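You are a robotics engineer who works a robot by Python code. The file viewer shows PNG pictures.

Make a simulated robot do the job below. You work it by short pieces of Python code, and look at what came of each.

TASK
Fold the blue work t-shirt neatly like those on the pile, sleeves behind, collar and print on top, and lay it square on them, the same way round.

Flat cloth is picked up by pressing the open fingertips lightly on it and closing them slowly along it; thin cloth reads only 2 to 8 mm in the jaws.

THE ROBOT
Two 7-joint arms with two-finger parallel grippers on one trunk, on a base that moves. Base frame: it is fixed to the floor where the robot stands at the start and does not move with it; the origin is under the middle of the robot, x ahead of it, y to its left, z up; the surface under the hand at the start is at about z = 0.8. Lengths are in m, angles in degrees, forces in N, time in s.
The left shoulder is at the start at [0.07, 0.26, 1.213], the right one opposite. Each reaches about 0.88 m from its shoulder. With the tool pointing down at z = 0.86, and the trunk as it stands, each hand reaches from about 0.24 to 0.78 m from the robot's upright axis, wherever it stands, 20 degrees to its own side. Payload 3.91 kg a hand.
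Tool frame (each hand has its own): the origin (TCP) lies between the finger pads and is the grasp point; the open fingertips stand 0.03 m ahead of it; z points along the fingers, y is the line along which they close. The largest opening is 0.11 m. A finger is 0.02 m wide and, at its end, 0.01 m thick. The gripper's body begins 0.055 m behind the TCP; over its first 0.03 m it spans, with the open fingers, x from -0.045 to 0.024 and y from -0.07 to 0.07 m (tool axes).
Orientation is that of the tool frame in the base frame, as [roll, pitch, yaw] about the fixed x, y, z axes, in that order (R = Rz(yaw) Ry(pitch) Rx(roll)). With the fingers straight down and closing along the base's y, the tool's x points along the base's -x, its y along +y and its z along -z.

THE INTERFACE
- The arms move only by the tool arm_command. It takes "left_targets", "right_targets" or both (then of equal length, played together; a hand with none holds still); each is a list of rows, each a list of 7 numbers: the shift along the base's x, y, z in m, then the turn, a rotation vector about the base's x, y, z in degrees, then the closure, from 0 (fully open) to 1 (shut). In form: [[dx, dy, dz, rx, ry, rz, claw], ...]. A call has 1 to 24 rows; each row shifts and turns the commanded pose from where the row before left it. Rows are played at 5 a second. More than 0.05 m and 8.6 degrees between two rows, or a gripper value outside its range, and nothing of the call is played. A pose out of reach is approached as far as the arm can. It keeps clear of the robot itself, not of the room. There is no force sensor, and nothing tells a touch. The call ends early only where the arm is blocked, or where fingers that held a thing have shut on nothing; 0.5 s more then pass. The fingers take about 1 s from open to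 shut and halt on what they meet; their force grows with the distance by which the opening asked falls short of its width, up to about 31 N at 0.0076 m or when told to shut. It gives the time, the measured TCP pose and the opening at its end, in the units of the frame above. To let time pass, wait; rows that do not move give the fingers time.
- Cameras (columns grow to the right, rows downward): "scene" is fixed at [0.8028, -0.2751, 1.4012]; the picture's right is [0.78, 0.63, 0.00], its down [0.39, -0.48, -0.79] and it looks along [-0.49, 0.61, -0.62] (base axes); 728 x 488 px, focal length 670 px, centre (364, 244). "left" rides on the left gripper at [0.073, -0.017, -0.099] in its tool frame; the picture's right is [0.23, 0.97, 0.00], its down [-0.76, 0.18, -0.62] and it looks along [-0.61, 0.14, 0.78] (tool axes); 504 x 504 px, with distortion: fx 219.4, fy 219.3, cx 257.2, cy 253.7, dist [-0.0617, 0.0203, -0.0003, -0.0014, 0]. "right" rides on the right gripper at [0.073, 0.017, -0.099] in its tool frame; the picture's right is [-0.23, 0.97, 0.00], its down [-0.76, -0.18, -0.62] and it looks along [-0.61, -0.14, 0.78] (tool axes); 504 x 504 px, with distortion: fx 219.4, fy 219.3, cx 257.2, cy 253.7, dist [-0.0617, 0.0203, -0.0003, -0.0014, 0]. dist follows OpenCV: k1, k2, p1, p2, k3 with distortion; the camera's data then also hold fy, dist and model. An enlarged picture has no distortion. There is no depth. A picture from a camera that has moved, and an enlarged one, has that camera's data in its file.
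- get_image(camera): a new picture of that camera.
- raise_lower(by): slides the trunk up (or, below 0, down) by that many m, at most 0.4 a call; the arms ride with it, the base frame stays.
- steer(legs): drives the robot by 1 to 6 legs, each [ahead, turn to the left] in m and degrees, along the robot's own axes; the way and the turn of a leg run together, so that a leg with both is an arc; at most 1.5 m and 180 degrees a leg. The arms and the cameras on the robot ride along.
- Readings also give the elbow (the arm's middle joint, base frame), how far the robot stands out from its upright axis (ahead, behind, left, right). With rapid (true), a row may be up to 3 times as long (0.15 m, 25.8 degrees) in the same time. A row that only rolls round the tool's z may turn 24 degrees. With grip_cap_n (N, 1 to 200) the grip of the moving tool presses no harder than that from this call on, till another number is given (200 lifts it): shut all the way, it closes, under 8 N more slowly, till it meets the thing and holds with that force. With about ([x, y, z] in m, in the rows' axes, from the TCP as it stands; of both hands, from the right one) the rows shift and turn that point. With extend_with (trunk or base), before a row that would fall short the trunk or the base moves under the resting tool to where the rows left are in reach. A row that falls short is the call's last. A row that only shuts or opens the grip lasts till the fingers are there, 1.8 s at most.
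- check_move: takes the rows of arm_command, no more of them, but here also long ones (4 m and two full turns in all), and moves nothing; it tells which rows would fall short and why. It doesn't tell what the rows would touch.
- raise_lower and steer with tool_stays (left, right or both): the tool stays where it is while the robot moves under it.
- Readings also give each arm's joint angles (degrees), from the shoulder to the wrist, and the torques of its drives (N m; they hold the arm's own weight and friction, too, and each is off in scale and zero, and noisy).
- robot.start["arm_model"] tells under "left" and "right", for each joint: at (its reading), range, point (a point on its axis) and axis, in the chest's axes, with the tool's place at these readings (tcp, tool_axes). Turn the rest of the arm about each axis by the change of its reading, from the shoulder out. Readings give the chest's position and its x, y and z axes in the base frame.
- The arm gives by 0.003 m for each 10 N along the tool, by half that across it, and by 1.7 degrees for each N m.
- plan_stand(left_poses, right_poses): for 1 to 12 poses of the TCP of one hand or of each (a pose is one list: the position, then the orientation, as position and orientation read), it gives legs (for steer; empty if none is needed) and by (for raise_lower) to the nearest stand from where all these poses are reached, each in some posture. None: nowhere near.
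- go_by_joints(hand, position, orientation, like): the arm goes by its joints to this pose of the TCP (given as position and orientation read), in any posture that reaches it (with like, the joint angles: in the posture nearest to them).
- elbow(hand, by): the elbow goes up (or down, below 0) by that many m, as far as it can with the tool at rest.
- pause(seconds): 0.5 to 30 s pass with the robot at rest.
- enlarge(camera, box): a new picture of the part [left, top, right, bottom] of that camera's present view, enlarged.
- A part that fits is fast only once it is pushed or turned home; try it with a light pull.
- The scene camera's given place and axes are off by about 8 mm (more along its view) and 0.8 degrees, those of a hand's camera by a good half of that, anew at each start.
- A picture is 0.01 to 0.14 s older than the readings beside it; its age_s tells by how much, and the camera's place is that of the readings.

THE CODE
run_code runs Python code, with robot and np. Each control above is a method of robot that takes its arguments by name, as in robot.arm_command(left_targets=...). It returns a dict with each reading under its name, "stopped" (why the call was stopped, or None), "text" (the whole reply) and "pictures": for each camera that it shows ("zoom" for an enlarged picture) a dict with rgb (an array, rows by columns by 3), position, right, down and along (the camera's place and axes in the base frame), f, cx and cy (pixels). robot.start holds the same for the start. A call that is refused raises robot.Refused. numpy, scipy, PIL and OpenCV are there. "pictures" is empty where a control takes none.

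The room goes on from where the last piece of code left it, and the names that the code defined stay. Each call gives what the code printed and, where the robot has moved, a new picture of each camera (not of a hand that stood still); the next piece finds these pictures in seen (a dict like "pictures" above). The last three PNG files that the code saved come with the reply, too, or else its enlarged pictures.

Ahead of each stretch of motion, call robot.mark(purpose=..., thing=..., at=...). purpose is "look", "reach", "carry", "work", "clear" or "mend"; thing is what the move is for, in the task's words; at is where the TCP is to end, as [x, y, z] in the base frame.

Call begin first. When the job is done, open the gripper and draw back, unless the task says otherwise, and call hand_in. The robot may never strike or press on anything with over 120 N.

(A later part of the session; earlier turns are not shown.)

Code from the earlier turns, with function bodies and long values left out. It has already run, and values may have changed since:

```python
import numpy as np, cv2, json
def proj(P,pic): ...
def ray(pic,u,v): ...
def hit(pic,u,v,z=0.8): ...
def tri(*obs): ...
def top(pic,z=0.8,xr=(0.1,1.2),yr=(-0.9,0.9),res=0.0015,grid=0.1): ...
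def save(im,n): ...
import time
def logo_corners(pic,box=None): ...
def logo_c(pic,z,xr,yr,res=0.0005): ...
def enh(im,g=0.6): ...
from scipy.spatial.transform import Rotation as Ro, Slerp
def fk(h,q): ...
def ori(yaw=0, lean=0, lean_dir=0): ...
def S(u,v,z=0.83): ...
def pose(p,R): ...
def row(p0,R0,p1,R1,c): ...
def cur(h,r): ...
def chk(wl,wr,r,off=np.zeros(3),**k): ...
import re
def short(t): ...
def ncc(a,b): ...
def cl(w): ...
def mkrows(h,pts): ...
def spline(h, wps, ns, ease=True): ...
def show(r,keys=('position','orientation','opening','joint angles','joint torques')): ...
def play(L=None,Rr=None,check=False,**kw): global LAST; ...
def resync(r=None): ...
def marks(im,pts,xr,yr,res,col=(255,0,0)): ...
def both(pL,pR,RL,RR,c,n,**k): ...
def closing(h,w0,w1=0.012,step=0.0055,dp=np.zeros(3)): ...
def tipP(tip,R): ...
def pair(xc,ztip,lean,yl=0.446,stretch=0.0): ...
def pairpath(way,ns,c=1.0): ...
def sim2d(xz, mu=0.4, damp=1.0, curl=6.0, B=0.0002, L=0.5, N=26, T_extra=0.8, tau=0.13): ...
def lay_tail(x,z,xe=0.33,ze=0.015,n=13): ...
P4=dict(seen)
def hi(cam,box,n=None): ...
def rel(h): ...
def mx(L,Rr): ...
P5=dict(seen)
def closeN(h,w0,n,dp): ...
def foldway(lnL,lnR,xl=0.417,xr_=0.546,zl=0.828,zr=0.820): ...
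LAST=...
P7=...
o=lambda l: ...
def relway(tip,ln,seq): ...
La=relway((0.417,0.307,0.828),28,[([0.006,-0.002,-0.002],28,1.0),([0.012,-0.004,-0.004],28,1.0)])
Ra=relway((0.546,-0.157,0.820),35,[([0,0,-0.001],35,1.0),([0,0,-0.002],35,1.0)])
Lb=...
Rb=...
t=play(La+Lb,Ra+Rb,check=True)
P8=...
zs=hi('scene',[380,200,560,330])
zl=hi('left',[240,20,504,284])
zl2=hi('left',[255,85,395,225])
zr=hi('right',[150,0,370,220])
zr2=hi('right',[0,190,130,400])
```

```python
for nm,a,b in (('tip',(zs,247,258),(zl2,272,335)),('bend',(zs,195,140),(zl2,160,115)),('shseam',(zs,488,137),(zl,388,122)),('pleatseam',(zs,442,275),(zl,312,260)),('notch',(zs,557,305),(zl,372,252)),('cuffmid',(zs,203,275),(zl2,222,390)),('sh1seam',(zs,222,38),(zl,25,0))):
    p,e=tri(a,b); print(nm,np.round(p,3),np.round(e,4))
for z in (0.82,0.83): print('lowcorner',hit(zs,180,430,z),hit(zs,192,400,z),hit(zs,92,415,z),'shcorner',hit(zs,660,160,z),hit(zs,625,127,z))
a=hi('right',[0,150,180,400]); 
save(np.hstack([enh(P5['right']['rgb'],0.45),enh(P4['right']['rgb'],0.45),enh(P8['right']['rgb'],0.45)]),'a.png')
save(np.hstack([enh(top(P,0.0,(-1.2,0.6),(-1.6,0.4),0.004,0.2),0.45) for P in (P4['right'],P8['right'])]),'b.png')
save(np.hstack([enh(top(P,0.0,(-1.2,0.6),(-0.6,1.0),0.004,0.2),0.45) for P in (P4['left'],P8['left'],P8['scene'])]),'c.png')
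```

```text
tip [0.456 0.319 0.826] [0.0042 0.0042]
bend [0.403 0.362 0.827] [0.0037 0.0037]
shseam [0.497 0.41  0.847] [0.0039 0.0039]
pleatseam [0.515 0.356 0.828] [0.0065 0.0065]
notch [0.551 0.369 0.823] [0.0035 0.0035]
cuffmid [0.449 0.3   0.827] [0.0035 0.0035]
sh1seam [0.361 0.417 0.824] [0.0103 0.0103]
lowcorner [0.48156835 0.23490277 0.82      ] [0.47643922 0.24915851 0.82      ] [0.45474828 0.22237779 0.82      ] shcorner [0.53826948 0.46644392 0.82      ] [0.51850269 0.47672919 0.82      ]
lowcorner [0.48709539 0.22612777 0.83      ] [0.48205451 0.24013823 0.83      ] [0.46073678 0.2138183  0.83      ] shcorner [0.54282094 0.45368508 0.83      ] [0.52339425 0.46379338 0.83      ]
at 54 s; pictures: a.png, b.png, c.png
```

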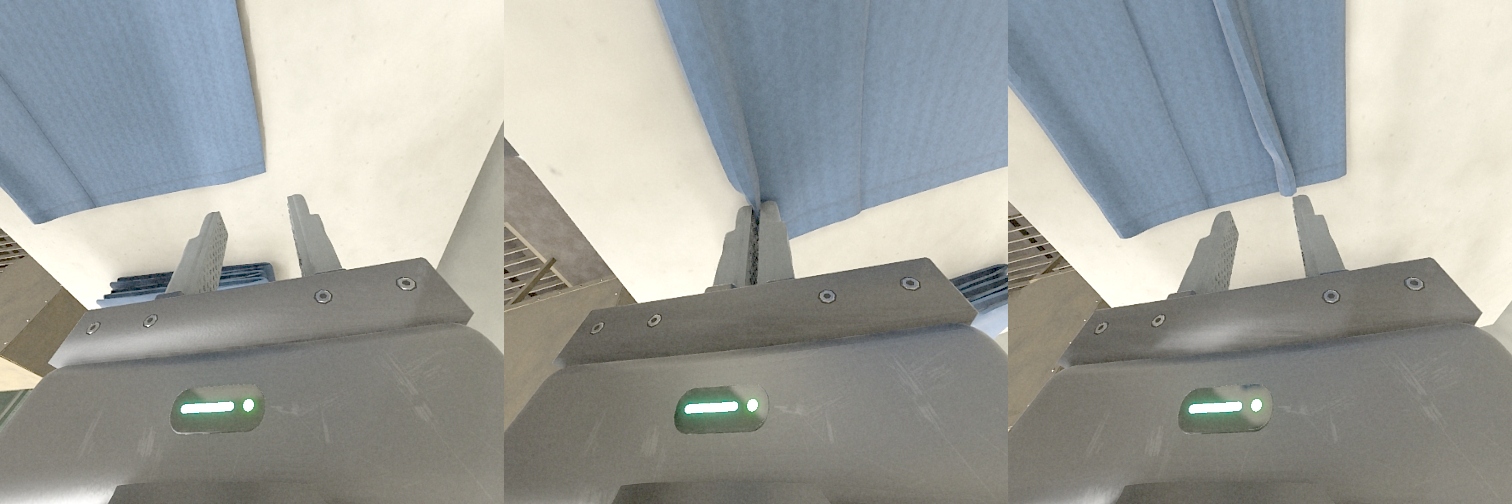

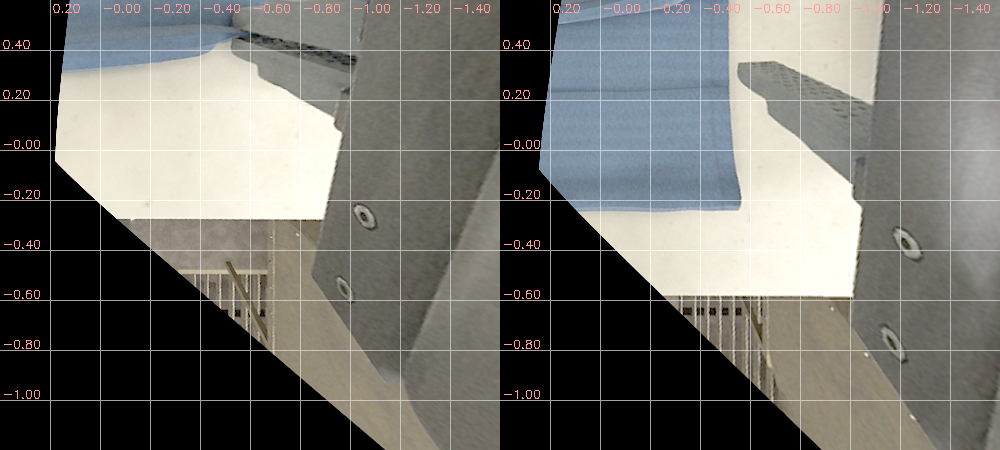

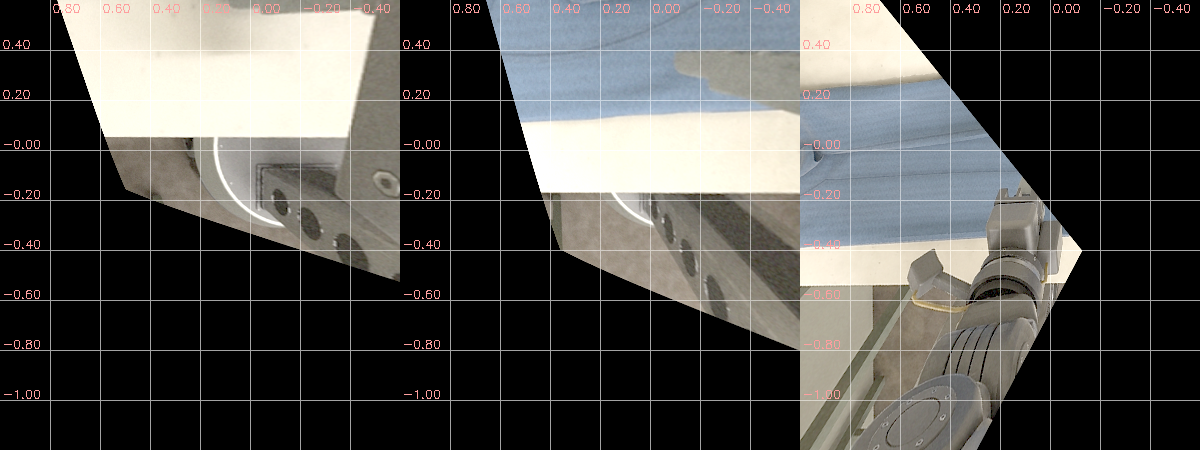

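```python
p=P5['right']
for uv in ((0,355),(30,385),(62,290),(85,312)):
    d=ray(p,*uv); t=(-0.68-p['position'][1])/d[1]; print('crate',uv,np.round(p['position']+t*d,2))
def basepose(r):
    c=np.array(r['chest position']); ax=np.array(r['chest axes']); return np.array([c[0],c[1],np.degrees(np.arctan2(ax[0][1],ax[0][0])),c[2]])
def vchk(wl,wr,B,r=None):
    # check world poses as if the chest stood at B=(x,y,heading,z)
    r=r or LAST; B0=basepose(r); Rz=Ro.from_euler('z',B0[2]-B[2],degrees=True)
    f=lambda w:[(Rz.apply(np.array(x[0])-[B[0],B[1],B[3]])+[B0[0],B0[1],B0[3]],Rz*x[1]) for x in w] if w else None
    return short(chk(f(wl),f(wr),r))
print(basepose(LAST))
Y0=ori(2.5)
def two(yc,z,xl=0.36,xr_=0.56,RL=Y0,RR=Y0):
    dx=-0.044*(yc+0.15)
    return (tipP([xl+dx,yc-0.004,z],RL),RL),(tipP([xr_+dx,yc+0.004,z],RR),RR)
for B in ([0.08,0,0,1.315],[0.08,0,0,1.41],[0.08,0,-20,1.315],[0.0,0,0,1.315],[0.0,0,0,1.215]):
    way=[two(-0.15,0.92),two(-0.15,0.805),two(-0.18,1.0),two(-0.2,1.14),two(0.0,1.05),two(0.16,0.83)]
    print(B,vchk([w[0] for w in way],[w[1] for w in way],B))
```

```text
crate (0, 355) [-0.37 -0.68  0.73]
crate (30, 385) [-0.13 -0.68  0.85]
crate (62, 290) [-0.36 -0.68  0.42]
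crate (85, 312) [-0.12 -0.68  0.57]
[ 8.0200e-02 -7.0000e-04  0.0000e+00  1.3151e+00]
[0.08, 0, 0, 1.315] left hand would fall short: row 1, 2, 3, 4, 5, 6 (row 1: joint 3, 4 at its end ; short by 0.448 m and 89.0 degrees; another posture of the arm reaches the last pose) | right hand would fall short: row 1, 2, 3, 4, 5, 6 (row 1: joint 3, 7 at its end ; short by 0.005 m and 5.0 degrees; no clear posture reaches the last pose from here; it does with the tool turned by [15.0, 1.0, 0.0] degrees about the base axes)
[0.08, 0, 0, 1.41] left hand would fall short: row 1, 2, 3, 4, 5, 6 (row 1: joint 5, 7 at its end ; short by 0.233 m and 45.0 degrees; another posture of the arm reaches the last pose) | right hand would fall short: row 1, 2, 3, 4, 5, 6 (row 1: joint 3, 7 at its end ; short by 0.013 m and 10.0 degrees; no clear posture reaches the last pose from here; it does with the tool turned by [22.0, -20.0, 0.0] degrees about the base axes)
[0.08, 0, -20, 1.315] left hand would fall short: row 1, 2, 3, 4, 5, 6 (row 1: joint 3, 7 at its end ; short by 0.196 m and 62.0 degrees; another posture of the arm reaches the last pose) | right hand would fall short: row 1, 2, 3, 4, 5, 6 (row 1: joint 3, 7 at its end ; short by 0.021 m and 12.0 degrees; no clear posture reaches the last pose from here)
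[0.0, 0, 0, 1.315] left hand would fall short: row 1, 2, 3, 4, 5, 6 (row 1: joint 5, 7 at its end ; short by 0.208 m and 41.0 degrees; another posture of the arm reaches the last pose) | right hand would fall short: row 1, 2, 3, 4, 5, 6 (row 1: joint 3, 7 at its end ; short by 0.022 m and 12.0 degrees; no clear posture reaches the last pose from here; it does with the tool turned by [22.0, -20.0, 0.0] degrees about the base axes)
[0.0, 0, 0, 1.215] left hand would fall short: row 1, 2, 3, 4, 5, 6 (row 1: joint 3, 4 at its end ; short by 0.463 m and 89.0 degrees; another posture of the arm reaches the last pose) | right hand would fall short: row 1, 2, 3, 4, 5, 6 (row 1: joint 3, 7 at its end ; short by 0.021 m and 10.0 degrees; no clear posture reaches the last pose from here; it does with the tool turned by [15.0, 1.0, 0.0] degrees about the base axes)
at 54 s; pictures: scene
```

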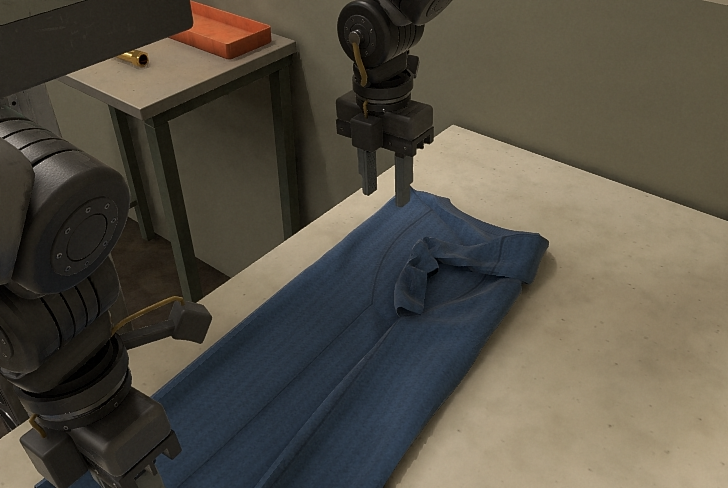

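```python
Y1=ori(-177.5)
def two(yc,z,xl=0.36,xr_=0.56,RL=Y1,RR=Y1):
    dx=-0.044*(yc+0.15)
    return (tipP([xl+dx,yc-0.004,z],RL),RL),(tipP([xr_+dx,yc+0.004,z],RR),RR)
def vchk(wl,wr,B,r=None,pre=True):
    r=r or LAST; B0=basepose(r); Rz=Ro.from_euler('z',B0[2]-B[2],degrees=True)
    f=lambda w:[(Rz.apply(np.array(x[0])-[B[0],B[1],B[3]])+[B0[0],B0[1],B0[3]],Rz*x[1]) for x in w] if w else None
    a,b=f(wl),f(wr)
    if pre:
        R0=Ro.from_euler('z',B0[2],degrees=True); c=np.array([B0[0],B0[1],B0[3]])
        if a: a=[(c+R0.apply([0.42,0.2,-0.33]),R0*ori(-150))]+a
        if b: b=[(c+R0.apply([0.48,-0.2,-0.33]),R0*ori(-150))]+b
    return short(chk(a,b,r))
for B in ([0.08,0,0,1.315],[0.08,0,0,1.215],[0.08,0,-20,1.315],[0.0,0,0,1.315],[0.0,0,0,1.215],[0.0,0,0,1.12]):
  for sw in (0,1):
    way=[two(-0.15,0.92),two(-0.15,0.805),two(-0.18,1.0),two(-0.2,1.14),two(0.0,1.05),two(0.16,0.83)]
    print(B,sw,vchk([w[sw] for w in way],[w[1-sw] for w in way],B),'\n')
```

```text
[0.08, 0, 0, 1.315] 0 left hand would fall short: row 2, 3, 4, 5, 6 (row 2: joint 2, 5 at its end ; short by 0.032 m and 2.0 degrees; another posture of the arm reaches the last pose) | right hand would fall short: row 7 (row 7: joint 2 at its end ; short by 0.051 m and 0.0 degrees; no clear posture reaches the last pose from here; it does with the tool turned by [15.0, 1.0, 0.0] degrees about the base axes) 

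[0.08, 0, 0, 1.315] 1 left hand would fall short: row 2, 3, 4, 5, 6 (row 2: joint 2, 5 at its end ; short by 0.011 m and 1.0 degrees; another posture of the arm reaches the last pose) | right hand would fall short: row 4, 5, 6, 7 (row 4: joint 3, 4 at its end ; short by 0.073 m and 0.0 degrees; the last pose is in reach with the trunk moved by -0.5 m) 

[0.08, 0, 0, 1.215] 0 left hand would fall short: row 2, 3, 4, 5, 6, 7 (row 2: joint 2, 5 at its end ; short by 0.033 m and 2.0 degrees; the last pose is in reach with the trunk moved by 0.05 m) | right hand would fall short: row 7 (row 7: joint 2, 5 at its end ; short by 0.035 m and 0.0 degrees; no clear posture reaches the last pose from here; it does with the tool turned by [15.0, 1.0, 0.0] degrees about the base axes) 

[0.08, 0, 0, 1.215] 1 left hand would fall short: row 2, 3, 4, 5, 6 (row 2: joint 2, 5 at its end ; short by 0.005 m and 0.0 degrees; another posture of the arm reaches the last pose) | right hand would fall short: row 2, 3, 4, 5, 6, 7 (row 2: joint 3, 4 at its end ; short by 0.043 m and 5.0 degrees; the last pose is in reach with the trunk moved by -0.4 m) 

[0.08, 0, -20, 1.315] 0 left hand would fall short: row 6, 7 (row 6: joint 4 at its end ; short by 0.03 m and 0.0 degrees; another posture of the arm reaches the last pose) | right hand would fall short: row 6, 7 (row 6: joint 2, 5 at its end ; short by 0.018 m and 0.0 degrees; no clear posture reaches the last pose from here) 

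[0.08, 0, -20, 1.315] 1 right hand would fall short: row 7 (row 7: joint 2, 5 at its end ; short by 0.25 m and 0.0 degrees; no clear posture reaches the last pose from here) 

[0.0, 0, 0, 1.315] 0 left hand would fall short: row 2, 3, 4, 5, 6 (row 2: joint 2, 5 at its end ; short by 0.007 m and 0.0 degrees; another posture of the arm reaches the last pose) | right hand would fall short: row 7 (row 7: joint 2 at its end ; short by 0.113 m and 0.0 degrees; no clear posture reaches the last pose from here; it does with the tool turned by [22.0, -20.0, 0.0] degrees about the base axes) 

[0.0, 0, 0, 1.315] 1 left hand would fall short: row 2, 3, 4, 5, 6 (row 2: joint 2 at its end ; short by 0.048 m and 3.0 degrees; another posture of the arm reaches the last pose) | right hand would fall short: row 7 (row 7: the arm would meet the robot's body; short by 0.023 m and 0.0 degrees; no clear posture reaches the last pose from here; it does with the tool turned by [15.0, 1.0, 0.0] degrees about the base axes) 

[0.0, 0, 0, 1.215] 0 left hand would fall short: row 2, 3, 4, 5, 6 (row 2: joint 2, 5 at its end ; short by 0.005 m and 0.0 degrees; another posture of the arm reaches the last pose) | right hand would fall short: row 7 (row 7: joint 2 at its end ; short by 0.094 m and 0.0 degrees; no clear posture reaches the last pose from here; it does with the tool turned by [15.0, 1.0, 0.0] degrees about the base axes) 

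[0.0, 0, 0, 1.215] 1 left hand would fall short: row 2, 3, 4, 5, 6 (row 2: joint 2 at its end ; short by 0.041 m and 3.0 degrees; another posture of the arm reaches the last pose) | right hand would fall short: row 6, 7 (row 6: the arm would meet the other arm; short by 0.155 m and 0.0 degrees; no clear posture reaches the last pose from here; it does with the tool turned by [15.0, 1.0, 0.0] degrees about the base axes) 

[0.0, 0, 0, 1.12] 0 left hand would fall short: row 2, 3, 4, 5, 6 (row 2: the arm would meet the robot's body; short by 0.012 m and 1.0 degrees; another posture of the arm reaches the last pose) | right hand would fall short: row 7 (row 7: the arm would meet the robot's body; short by 0.109 m and 0.0 degrees; no clear posture reaches the last pose from here; it does with the tool turned by [15.0, 1.0, 0.0] degrees about the base axes) 

[0.0, 0, 0, 1.12] 1 left hand would fall short: row 2, 3, 4, 5, 6 (row 2: joint 2 at its end ; short by 0.047 m and 3.0 degrees; another posture of the arm reaches the last pose) | right hand would fall short: row 6, 7 (row 6: the arm would meet the other arm; short by 0.108 m and 0.0 degrees; no clear posture reaches the last pose from here; it does with the base 0.1 m ahead and 0.0 to the left and the trunk moved by -0.3; it does with the tool turned by [15.0, 1.0, 0.0] degrees about the base axes)
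at 54 s; pictures: scene
```

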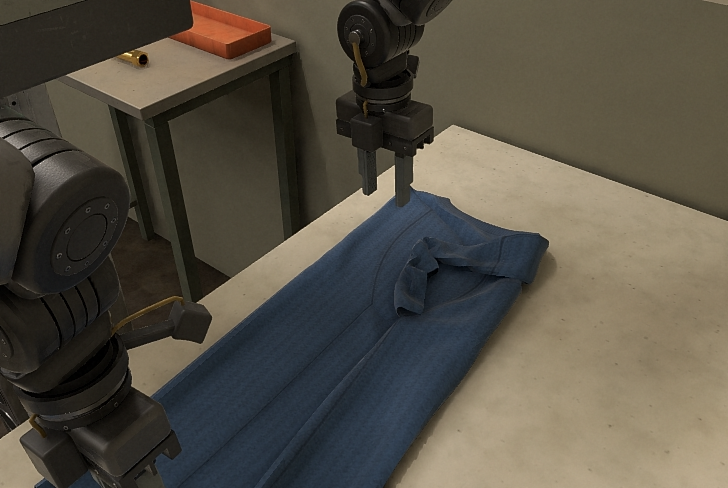

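```python
def brief(t):
    if 'every row' in t: return 'OK'
    return ' '.join('%s:%s(%s;%s)'%(m[0][0],m[1].replace(' ',''),m[2].replace(' at its end ','').replace('the arm would meet the ',''),m[3]) for m in re.findall(r'(left|right) hand would fall short: row ([\d, ]+) \(row \d+: ([^;]*); short by ([\d.]+)',t))
t0=time.time()
for xb,zb in ((0.08,1.315),(0.02,1.315),(0.02,1.215)):
  for hd in (-15,-10):
    way=[two(-0.15,0.92),two(-0.15,0.805),two(-0.11,0.92),two(-0.03,1.03),two(0.02,1.06),two(0.06,1.08)]
    print(xb,zb,hd,brief(vchk([w[0] for w in way],[w[1] for w in way],[xb,0,hd,zb])))
  for hd in (20,28,35):
    way=[two(0.14,1.1),two(0.06,1.08),two(0.02,1.06),two(0.2,1.08),two(0.33,1.0),two(0.43,0.83),two(0.3,0.92),two(0.16,0.81)]
    print(xb,zb,hd,brief(vchk([w[0] for w in way],[w[1] for w in way],[xb,0,hd,zb])))
print(time.time()-t0)
```

```text
0.08 1.315 -15 l:6,7(joint 4;0.027) r:7(joint 2, 5;0.035)
0.08 1.315 -10 l:6,7(joint 4;0.006)
0.08 1.315 20 r:6,7,8(joint 2;0.047)
0.08 1.315 28 l:4(joint 2;0.011) r:7,8(joint 2;0.17)
0.08 1.315 35 l:3,4(robot's body;0.008) r:7,8(joint 2;0.091)
0.02 1.315 -15 l:7(joint 4;0.029) r:6,7(joint 2, 5;0.04)
0.02 1.315 -10 r:7(joint 2, 5;0.032)
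0.02 1.315 20 r:6,7,8,9(joint 2;0.066)
0.02 1.315 28 l:4(robot's body;0.02) r:7,8(joint 2;0.19)
0.02 1.315 35 l:3,4(robot's body;0.019) r:7,8(joint 2, 3;0.106)
0.02 1.215 -15 r:6,7(robot's body;0.058)
0.02 1.215 -10 r:6,7(robot's body;0.01)
0.02 1.215 20 r:6,7,8(robot's body;0.079)
0.02 1.215 28 l:4(robot's body;0.018) r:7,8(robot's body;0.196)
0.02 1.215 35 l:3,4(robot's body;0.021) r:7,8(joint 2, 3;0.081)
4.678442478179932
at 54 s; pictures: scene
```

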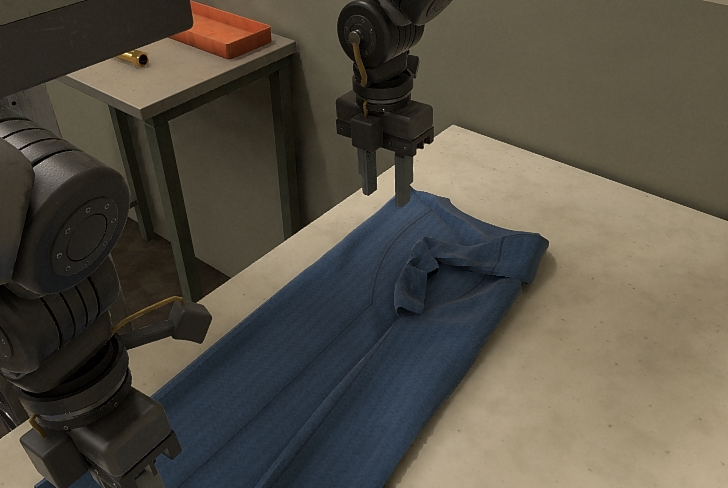

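```python
def fin(x,z,lean=0,yc=-0.485,hw=0.095):
    R=ori(-270,lean,0)
    return (tipP([x,yc+hw,z],R),R),(tipP([x,yc-hw,z],R),R)
t0=time.time()
for xb,yb,hd in ((-0.04,-0.3,-10),(0.02,-0.3,-10),(0.06,-0.28,-10),(0.02,-0.2,-20),(0.06,-0.2,-20),(0.06,-0.1,-28)):
  for zb in (1.12,1.215,1.315,1.41):
    way=[fin(0.42,1.2),fin(0.34,1.22),fin(0.28,1.21),fin(0.45,1.12),fin(0.56,1.0),fin(0.62,0.92),fin(0.67,0.86)]
    print(xb,yb,hd,zb,brief(vchk([w[0] for w in way],[w[1] for w in way],[xb,yb,hd,zb])))
print(time.time()-t0)
```

```text
-0.04 -0.3 -10 1.12 l:8(joint 3;0.069) r:8(joint 3;0.076)
-0.04 -0.3 -10 1.215 l:8(joint 3;0.068) r:8(joint 3;0.065)
-0.04 -0.3 -10 1.315 l:7,8(joint 3;0.009) r:8(joint 3;0.079)
-0.04 -0.3 -10 1.41 l:7,8(joint 3;0.043) r:7,8(joint 3;0.03)
0.02 -0.3 -10 1.12 OK
0.02 -0.3 -10 1.215 OK
0.02 -0.3 -10 1.315 l:8(joint 3;0.017) r:4,8(joint 4;0.024)
0.02 -0.3 -10 1.41 l:8(joint 3;0.058) r:4,5,8(joint 4;0.048)
0.06 -0.28 -10 1.12 r:4(joint 1, 5;0.051)
0.06 -0.28 -10 1.215 l:4(robot's body;0.014)
0.06 -0.28 -10 1.315 r:4,5(joint 4;0.058)
0.06 -0.28 -10 1.41 l:8(joint 2, 3;0.033) r:3,4,5(joint 4;0.028)
0.02 -0.2 -20 1.12 r:8(joint 3;0.069)
0.02 -0.2 -20 1.215 l:8(joint 3;0.005) r:8(joint 3;0.06)
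0.02 -0.2 -20 1.315 l:8(joint 3;0.035) r:8(joint 3;0.074)
0.02 -0.2 -20 1.41 l:8(joint 3;0.076) r:7,8(joint 3;0.027)
0.06 -0.2 -20 1.12 r:4(joint 1, 5;0.017)
0.06 -0.2 -20 1.215 OK
0.06 -0.2 -20 1.315 r:8(joint 3;0.025)
0.06 -0.2 -20 1.41 l:8(joint 3;0.039) r:4,8(joint 3, 4;0.017)
0.06 -0.1 -28 1.12 l:2,3,4,5,6,7,8(robot's body;0.036) r:7,8(joint 3;0.053)
0.06 -0.1 -28 1.215 l:2,3,4,5,8(robot's body;0.004) r:7,8(joint 3;0.021)
0.06 -0.1 -28 1.315 l:4,8(robot's body;0.048) r:7,8(joint 3;0.032)
0.06 -0.1 -28 1.41 l:4,7,8(robot's body;0.029) r:7,8(joint 3;0.057)
8.032061576843262
at 54 s; pictures: scene
```

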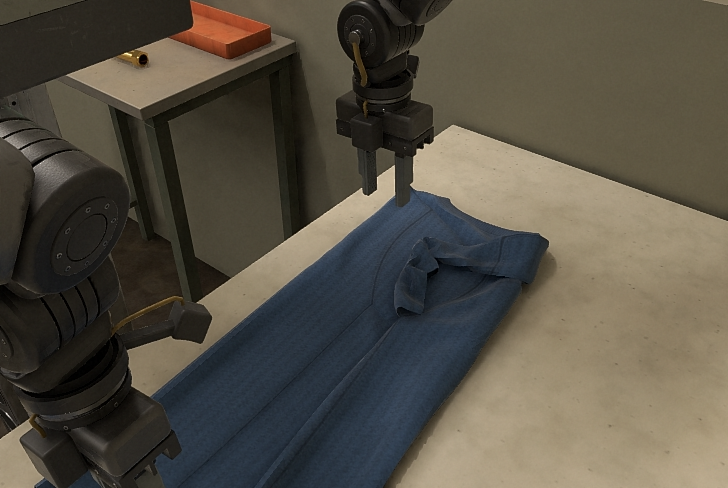

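```python
hr=np.array([0.558,-0.158,0.8325])
robot.mark(purpose='reach',thing='blue work t-shirt, far hem corner and shoulder pleat',at=[float(x) for x in hr])
r=robot.steer(legs=[[0,-10]]); LAST=r; resync(r); show(r)
L=spline('left',[([0.528,0.36,0.90],ori(-88),cl(0.012))],[10]); Rr=spline('right',[(hr+[0,0,0.05],Y1,cl(0.036))],[10])
t=play(L,Rr,check=True); print(t,mx(L,Rr))
if 'every row' in t:
    r=play(L,Rr); show(r)
```

```text
t 55.5 stopped None chest [0.0805, -0.0014, 1.3149] [0.0808, 0.0011, -10.0]
  left [0.427, 0.2459, 0.9447] [176.8, 0.1, 81.7] 0.0405 [100.8, 38.0, -146.1, 143.7, -48.6, -34.4, 90.9] [16.2, -3.71, 2.85, 1.44, 0.01, 0.13, 0.03] err [0. 0. 0.]
  right [0.45, -0.2261, 0.9377] [171.9, -0.3, 82.2] 0.04 [88.7, 20.3, -116.4, 124.6, -69.2, -24.0, -80.4] [15.66, 1.1, 9.52, 0.27, 0.44, -0.5, -0.15] err [0. 0. 0.]
every row is in reach (np.float64(0.0176), np.float64(8.89))
Traceback (most recent call last):
  File "code40", line 8, in <module>
    r=play(L,Rr); show(r)
  File "code12", line 36, in play
    r=robot.arm_command(**a,**kw); LAST=r
Refused: row 2 steps farther than a row can; nothing moved
at 56 s; pictures: scene, right, left
```

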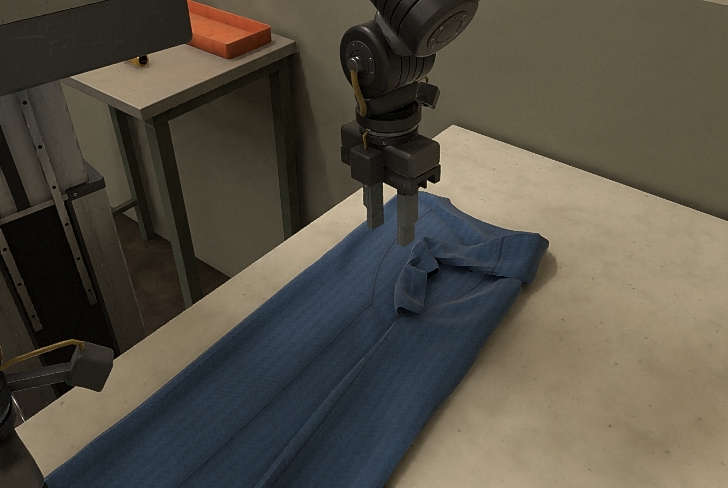

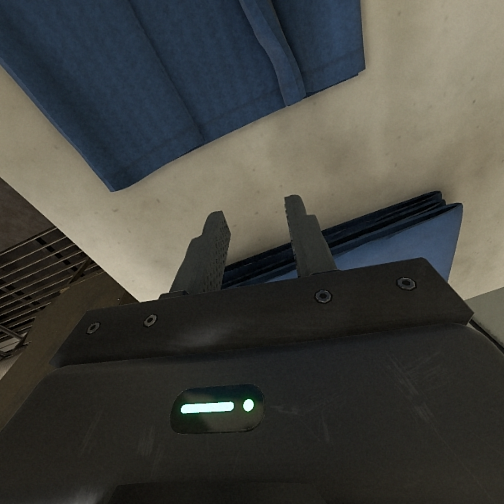

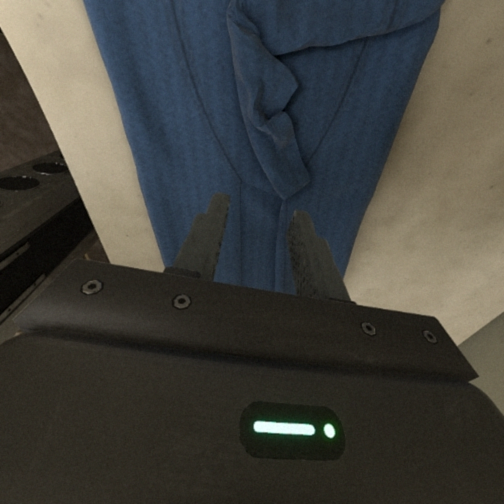

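```python
P9={k:robot.get_image(camera=k)['pictures'][k] for k in ('left','right','scene')}
L=spline('left',[([0.528,0.36,0.90],ori(-88),cl(0.012))],[11]); Rr=spline('right',[(hr+[0,0,0.05],Y1,cl(0.036))],[11])
def go(L,Rr,**k):
    m=mx(L,Rr); t=play(L,Rr,check=True)
    if 'every row' in t and m[0]<0.05 and m[1]<8.6:
        r=play(L,Rr,**k); show(r); return r
    print('NOT PLAYED',short(t),m)
def snap(): return {k:robot.get_image(camera=k)['pictures'][k] for k in ('left','right','scene')}
r=go(L,Rr)
P10=snap()
xr=(0.28,0.64)
a=marks(top(P10['left'],0.83,xr,(0.22,0.52),0.0005,0.02),[[0.53,0.39],[0.53,0.41],[0.53,0.44]],xr,(0.22,0.52),0.0005)
b=marks(top(P10['right'],0.807,xr,(-0.3,0.0),0.0005,0.02),[hr+[0,0.018,0],hr-[0,0.018,0]],xr,(-0.3,0.0),0.0005)
save(enh(np.hstack([a,b]),0.8),'a.png')
```

```text
t 58.2 stopped None chest [0.0804, 0.0003, 1.3166] [0.0808, 0.0011, -10.1]
  left [0.5283, 0.3609, 0.8997] [-179.9, 0.2, 91.8] 0.0134 [87.8, 64.3, -123.0, 114.3, -57.6, -14.4, 57.9] [14.21, -1.78, 5.59, -0.56, 0.15, 0.0, -0.07] err [ 0.0003  0.0009 -0.0003]
  right [0.5576, -0.1567, 0.8827] [179.9, 0.1, 2.6] 0.0372 [78.4, 7.7, -107.0, 83.5, -70.4, -9.3, -26.6] [18.56, 1.49, 10.55, 0.24, 0.44, -0.34, -0.13] err [-0.0004  0.0013  0.0002]
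at 58 s; pictures: scene, right, left, a.png
```

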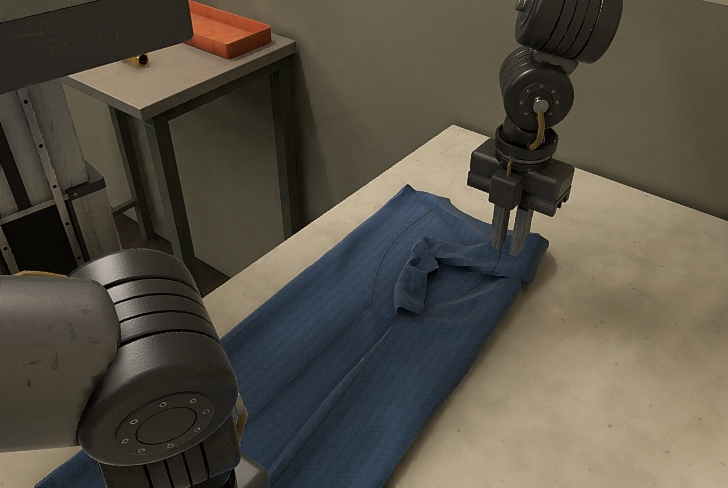

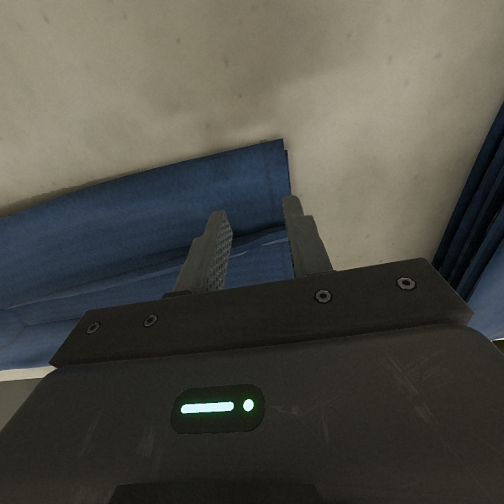

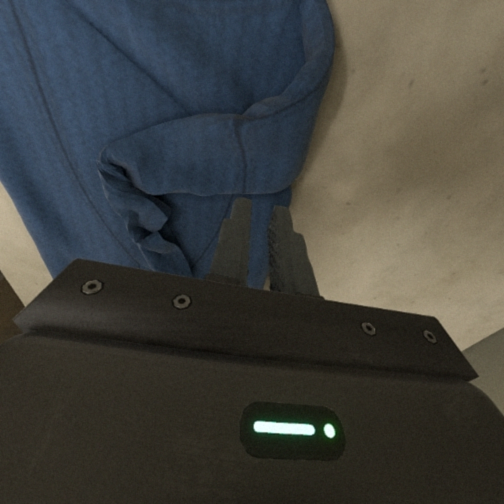

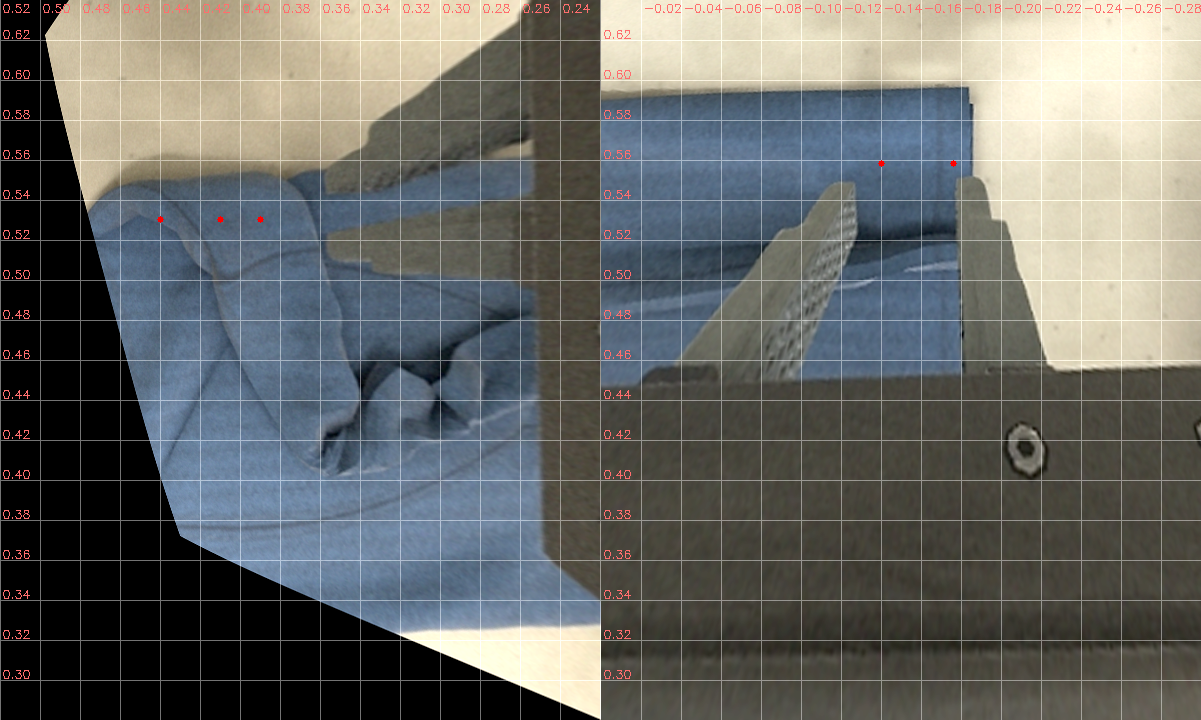

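```python
robot.mark(purpose='mend',thing='blue work t-shirt: hold the hem and smooth the shoulder pleat',at=[0.534,0.447,0.834])
hr=np.array([0.560,-0.158,0.8325]); Yl=ori(-88); c=cl(0.012)
L=spline('left',[([0.526,0.382,0.872],Yl,c),([0.528,0.405,0.836],Yl,c),([0.53,0.415,0.834],Yl,c),([0.534,0.447,0.834],Yl,c)],[4,4,2,5])
Rr=spline('right',[(hr,Y1,cl(0.036))],[5]); Rr+=[Rr[-1]]*(len(L)-len(Rr))
r=go(L,Rr)
zs=hi('scene',[380,180,590,330]); save(enh(zs['rgb'],0.7),'a.png')
```

```text
t 61.6 stopped None chest [0.0797, -0.0002, 1.3153] [0.0808, 0.0011, -10.1]
  left [0.534, 0.4466, 0.8351] [-179.9, 0.4, 91.7] 0.0103 [76.7, 69.1, -121.5, 97.7, -46.7, -9.6, 37.8] [12.02, 3.68, 4.02, -2.09, -0.29, -0.41, -0.09] err [ 0.     -0.0004  0.0011]
  right [0.5603, -0.1571, 0.8351] [-179.9, 0.1, 2.7] 0.0343 [74.0, 6.0, -109.5, 76.1, -65.8, -10.4, -32.1] [16.63, 1.13, 8.41, -0.23, 0.26, -0.19, -0.14] err [0.0003 0.0009 0.0026]
at 62 s; pictures: scene, right, left, a.png
```

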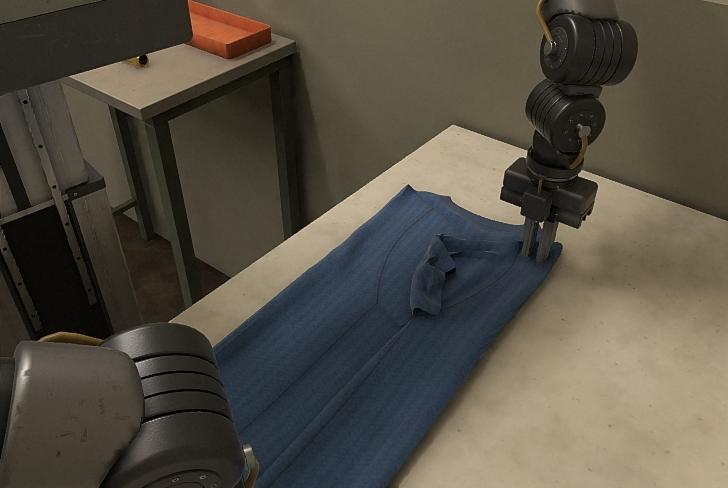

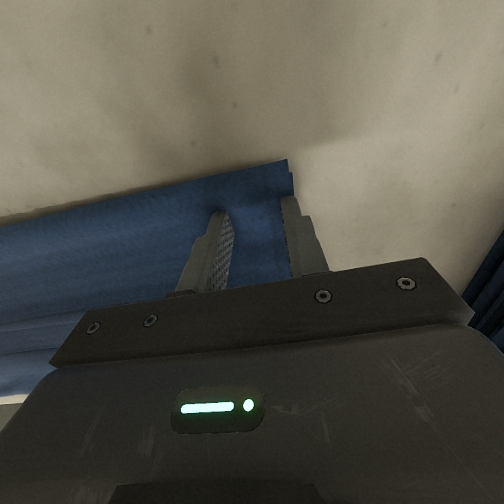

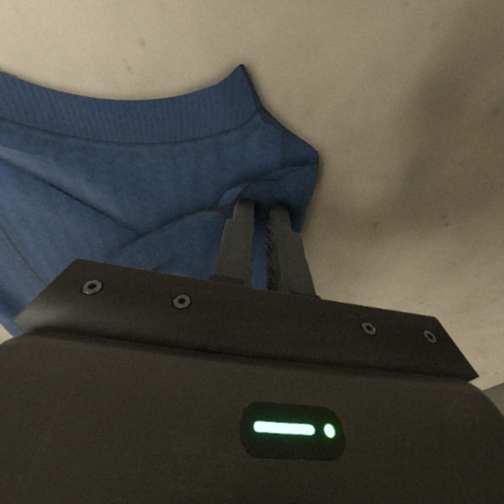

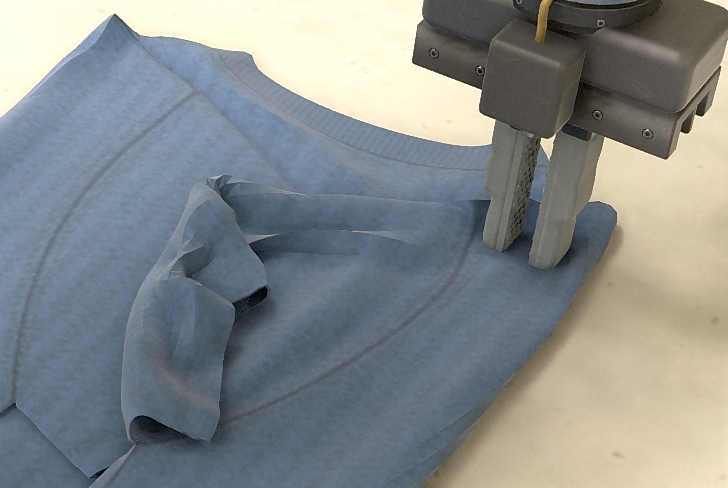

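```python
hl=np.array([0.362,-0.162,0.8325])
robot.mark(purpose='reach',thing='blue work t-shirt, near hem corner',at=[float(x) for x in hl])
L=spline('left',[([0.534,0.449,0.862],Yl,cl(0.012)),([0.51,0.38,0.905],ori(-98),cl(0.02)),([0.42,0.1,0.915],ori(-145),cl(0.036)),(hl+[0,0,0.05],Y1,cl(0.036))],[2,3,7,8])
r=go(L,None)
if r:
    P11=snap(); xr=(0.26,0.5)
    a=marks(top(P11['left'],0.807,xr,(-0.28,0.0),0.0004,0.02),[hl+[0,0.018,0],hl-[0,0.018,0]],xr,(-0.28,0.0),0.0004)
    save(enh(a,0.8),'a.png'); save(enh(top(P11['scene'],0.81,(0.2,0.75),(-0.25,0.6),0.0008,0.05),0.8),'b.png')
```

```text
t 66.2 stopped None chest [0.0801, 0.0001, 1.3151] [0.0808, 0.0011, -10.1]
  left [0.362, -0.161, 0.8822] [-179.9, -0.1, 2.5] 0.0345 [78.9, -23.2, -116.0, 91.9, -68.9, -11.0, 37.9] [17.41, -5.98, 6.52, -0.75, -0.01, 0.14, 0.06] err [ 0.      0.001  -0.0003]
  right [0.5603, -0.1566, 0.8349] [-179.9, -0.3, 2.7] 0.0367 [73.9, 6.2, -109.5, 76.7, -65.6, -11.0, -31.9] [16.59, 1.19, 8.56, 0.13, 0.43, -0.33, -0.06] err [0.0003 0.0014 0.0024]
at 66 s; pictures: scene, left, a.png, b.png
```

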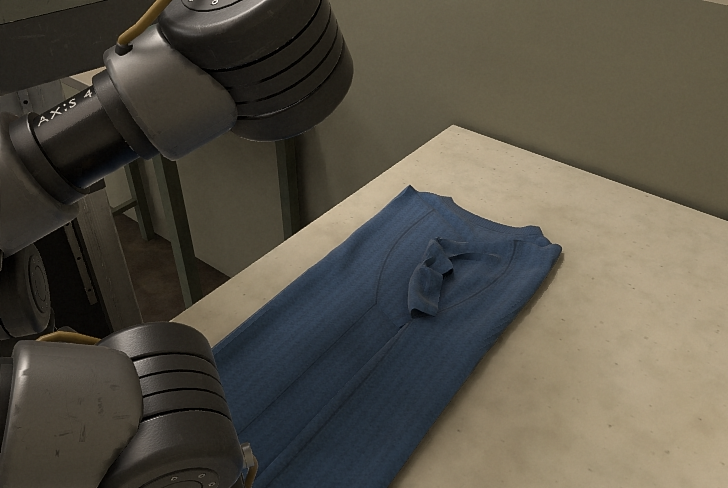

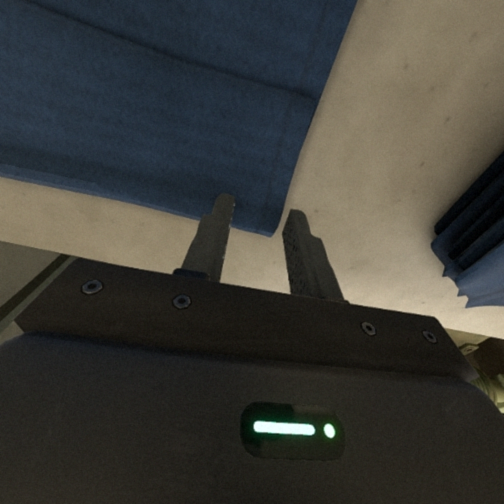

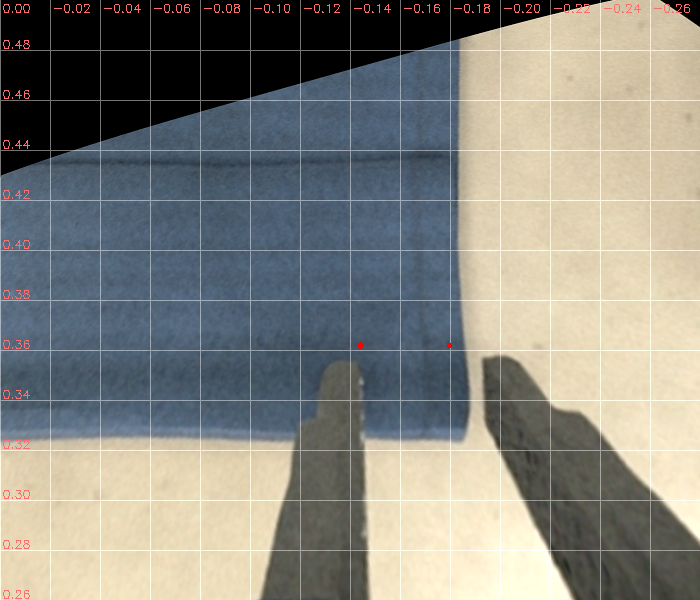

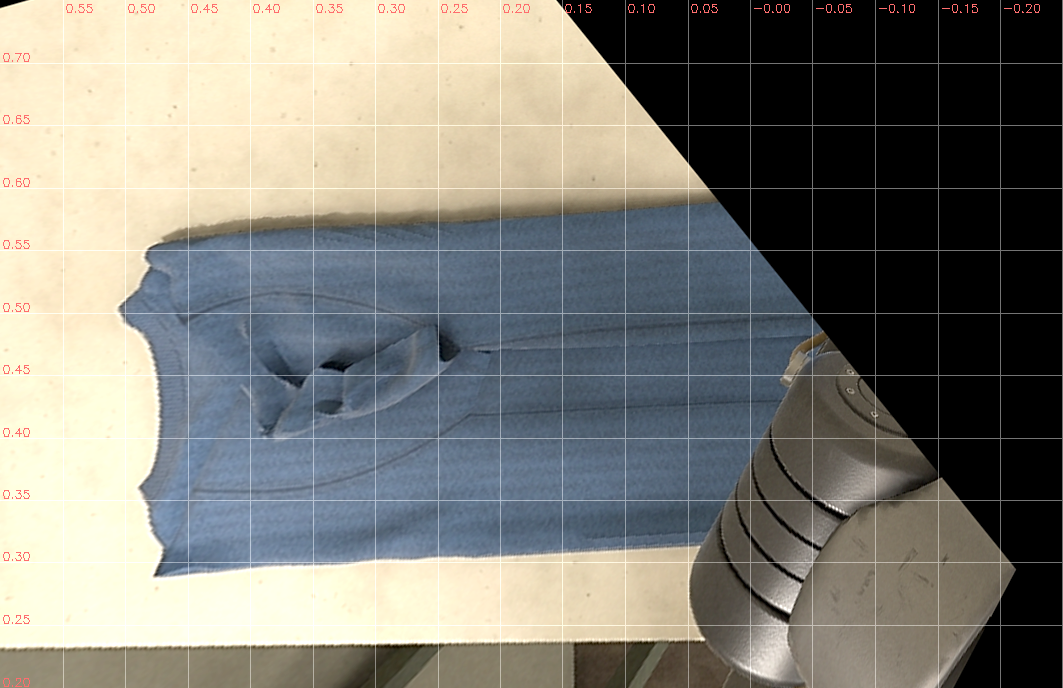

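```python
hl=np.array([0.362,-0.160,0.8325])
L=spline('left',[(hl+[0,0,0.012],Y1,cl(0.036)),(hl,Y1,cl(0.036))],[3,3])
r=go(L,None)
if r:
    dp=[-0.0007,0.016,0]
    r=play(closeN('left',0.036,7,dp),closeN('right',0.036,7,dp)); show(r)
    zl=hi('left',[170,100,370,300]); zr=hi('right',[160,100,360,300])
    save(np.hstack([enh(zl['rgb'],0.7),enh(zr['rgb'],0.7)]),'b.png')
```

```text
t 68.3 stopped None chest [0.0797, 0.0005, 1.3155] [0.0808, 0.0011, -10.0]
  left [0.3616, -0.1589, 0.8348] [-180.0, -0.2, 2.3] 0.0345 [71.3, -22.4, -118.4, 85.1, -67.7, -15.6, 31.1] [14.47, -6.93, 5.08, -0.98, 0.24, 0.22, -0.06] err [-0.0004  0.0011  0.0023]
  right [0.5598, -0.1561, 0.835] [179.9, -0.3, 2.7] 0.0356 [73.9, 6.0, -109.5, 76.5, -65.7, -11.1, -31.8] [16.86, 0.74, 8.08, -0.07, 0.11, -0.36, -0.06] err [-0.0002  0.0019  0.0025]
t 70.5 stopped None chest [0.0795, -0.0002, 1.3155] [0.0808, 0.0011, -10.1]
  left [0.3604, -0.1446, 0.8349] [179.9, -0.1, 2.2] 0.0051 [71.4, -20.4, -118.4, 88.7, -67.8, -17.0, 32.4] [14.4, -4.77, 3.5, -0.43, -0.4, 0.33, 0.06] err [-0.0009 -0.0006  0.0024]
  right [0.5593, -0.1419, 0.8354] [-180.0, 0.0, 2.7] 0.0053 [73.6, 4.0, -109.2, 75.1, -66.3, -10.6, -31.2] [16.61, -0.93, 8.83, -0.3, 0.83, -0.2, -0.13] err [0.     0.0001 0.0029]
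at 70 s; pictures: scene, right, left, b.png
```

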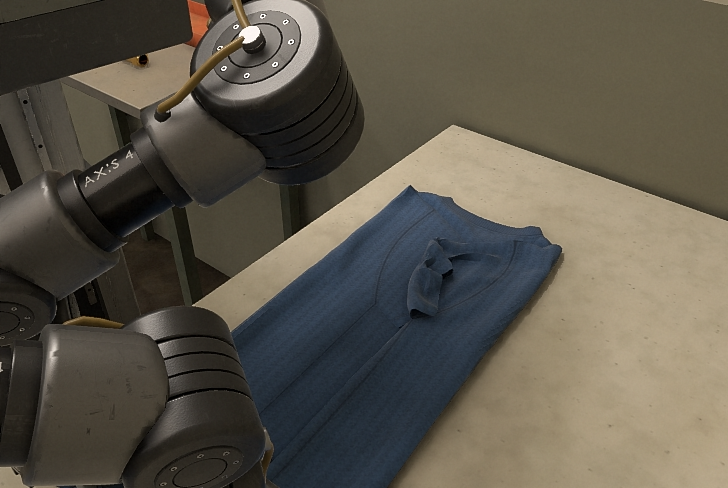

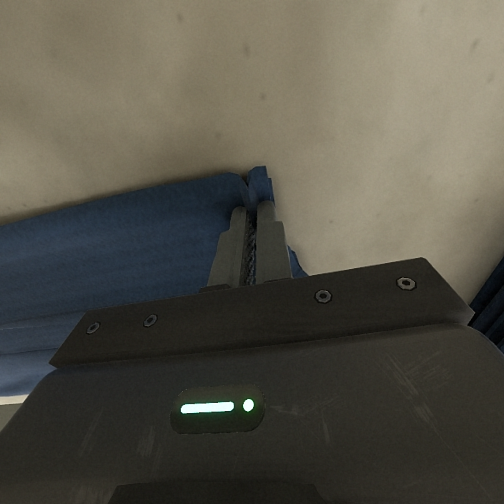

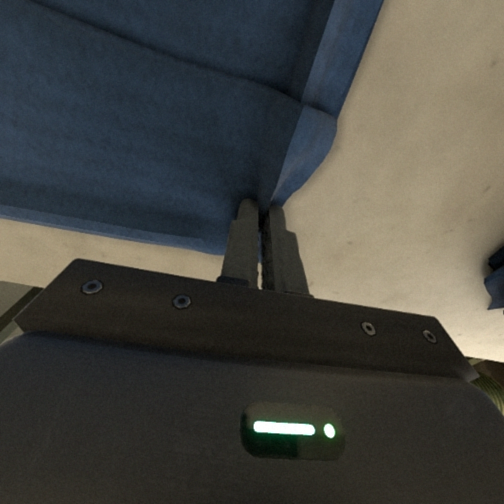

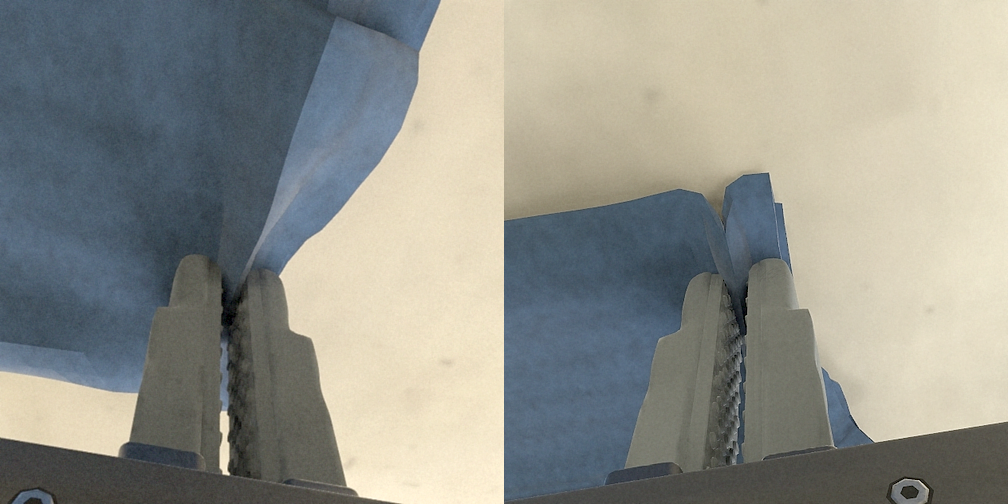

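```python
def hem(y,z,lean=0,ld=-87.5):
    R=ori(-177.5,lean,ld); dx=-0.046*(y+0.143)
    return (tipP([0.3608+dx,y-0.001,z],R),R),(tipP([0.5595+dx,y+0.001,z],R),R)
def seqchk(seq,zb=None,r=None):
    # seq: (pair, (x,y,heading[,z])) in order, all mapped into the present chest frame
    r=r or LAST; B0=basepose(r); a=[];b=[]
    for w,B in seq:
        Bz=B[3] if len(B)>3 else B0[3]
        Rz=Ro.from_euler('z',B0[2]-B[2],degrees=True)
        f=lambda x:(Rz.apply(np.array(x[0])-[B[0],B[1],Bz])+[B0[0],B0[1],B0[3]],Rz*x[1])
        a.append(f(w[0])); b.append(f(w[1]))
    return chk(a,b,r)
for y1,h1,y2,h2,ln in ((0.03,22,0.22,50,10),(0.04,24,0.24,52,12),(0.02,20,0.20,48,0),(0.04,24,0.24,56,15)):
    b=lambda h:(0.08,0,h)
    seq=[(hem(-0.105,0.87),b(-10)),(hem(-0.04,0.945),b(-10)),(hem(y1,1.005),b(-10)),(hem(y1,1.005),b(0)),(hem(y1,1.005),b(12)),(hem(y1,1.005),b(h1)),
         (hem(0.14,1.055),b(h1)),(hem(y2,1.035),b(h1)),(hem(y2,1.035),b((h1+h2)/2)),(hem(y2,1.035),b(h2)),(hem(0.34,0.95,ln/2),b(h2)),(hem(0.429,0.835,ln),b(h2)),(hem(0.47,0.85,ln),b(h2)),(hem(0.45,0.92,0),b(h2))]
    print(y1,h1,y2,h2,ln,brief(short(seqchk(seq))))
```

```text
0.03 22 0.22 50 10 l:3(joint 4;0.004) r:12,13,14(joint 3;0.023)
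0.04 24 0.24 52 12 l:3(joint 4;0.01) r:12,13,14(joint 3;0.023)
0.02 20 0.2 48 0 r:13(joint 3;0.019)
0.04 24 0.24 56 15 l:3(joint 4;0.01) r:12,13(joint 3;0.019)
at 70 s; pictures: scene
```

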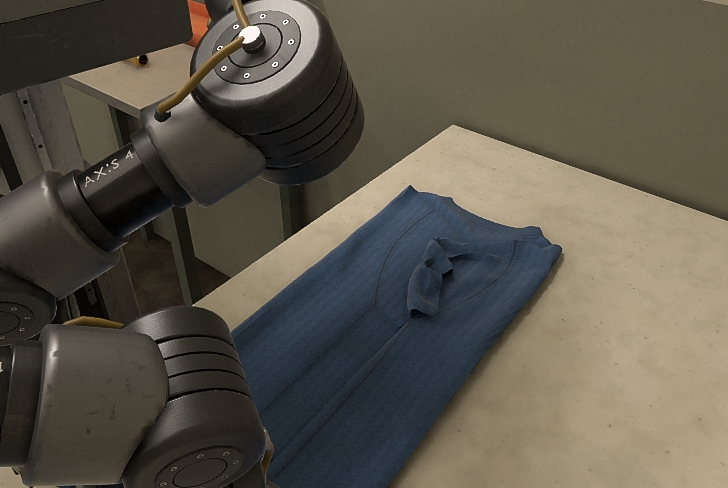

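```python
robot.mark(purpose='work',thing='blue work t-shirt: fold the hem up to the shoulders',at=[0.335,0.428,0.865])
L,Rr=pairpath([hem(-0.112,0.86),hem(-0.05,0.935),hem(0.018,0.997)],[4,4,4])
r=go(L,Rr)
if r and not r['stopped']:
    Pa=snap()
    save(np.hstack([enh(Pa['left']['rgb'],0.8),enh(Pa['right']['rgb'],0.8)]),'a.png')
    if min(r['left_opening'],r['right_opening'])>0.003:
        r=robot.steer(legs=[[0,31]],tool_stays='both'); LAST=r; show(r); print(r['text'][:200]); resync(r)
```

```text
t 73.5 stopped None chest [0.0807, -0.0002, 1.3163] [0.0808, 0.0011, -10.1]
  left [0.3539, 0.0186, 1.026] [-179.8, 0.0, 2.3] 0.0048 [103.1, -6.0, -110.6, 142.8, -66.2, -8.7, 66.8] [16.54, -0.34, 4.64, -0.98, 0.0, 0.01, 0.09] err [ 0.0005  0.0016 -0.001 ]
  right [0.5519, 0.0202, 1.027] [-179.9, 0.1, 2.7] 0.0053 [99.1, -16.9, -109.0, 78.7, -70.3, 12.8, -6.5] [16.97, 3.77, 10.62, -2.93, 0.3, -0.12, -0.13] err [-0.0002  0.0012  0.    ]
t 78.8 stopped None chest [0.0807, 0.0, 1.3151] [0.0809, 0.001, 20.9]
  left [0.354, 0.0171, 1.026] [-179.8, 0.0, 2.5] 0.0048 [103.7, -23.1, -105.2, 117.6, -66.2, 2.0, 31.2] [15.22, 1.36, 6.34, -2.54, 0.12, 0.12, 0.05] err [ 0.0006  0.0001 -0.001 ]
  right [0.5521, 0.0187, 1.0269] [180.0, 0.2, 2.4] 0.0053 [98.5, 21.9, -107.6, 116.7, -73.6, 0.9, 21.9] [17.25, 1.35, 10.83, -1.45, 0.21, -0.15, -0.07] err [ 0.     -0.0003 -0.0001]
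time: 78.8
left_position: [0.354, 0.0171, 1.026]
left_orientation: [-179.8, 0.0, 2.5]
left_opening: 0.0048
left_joint angles: [103.7, -23.1, -105.2, 117.6, -66.2, 2.0, 31.2]
left_joint torques: [15.22
at 79 s; pictures: scene, right, left, a.png
```

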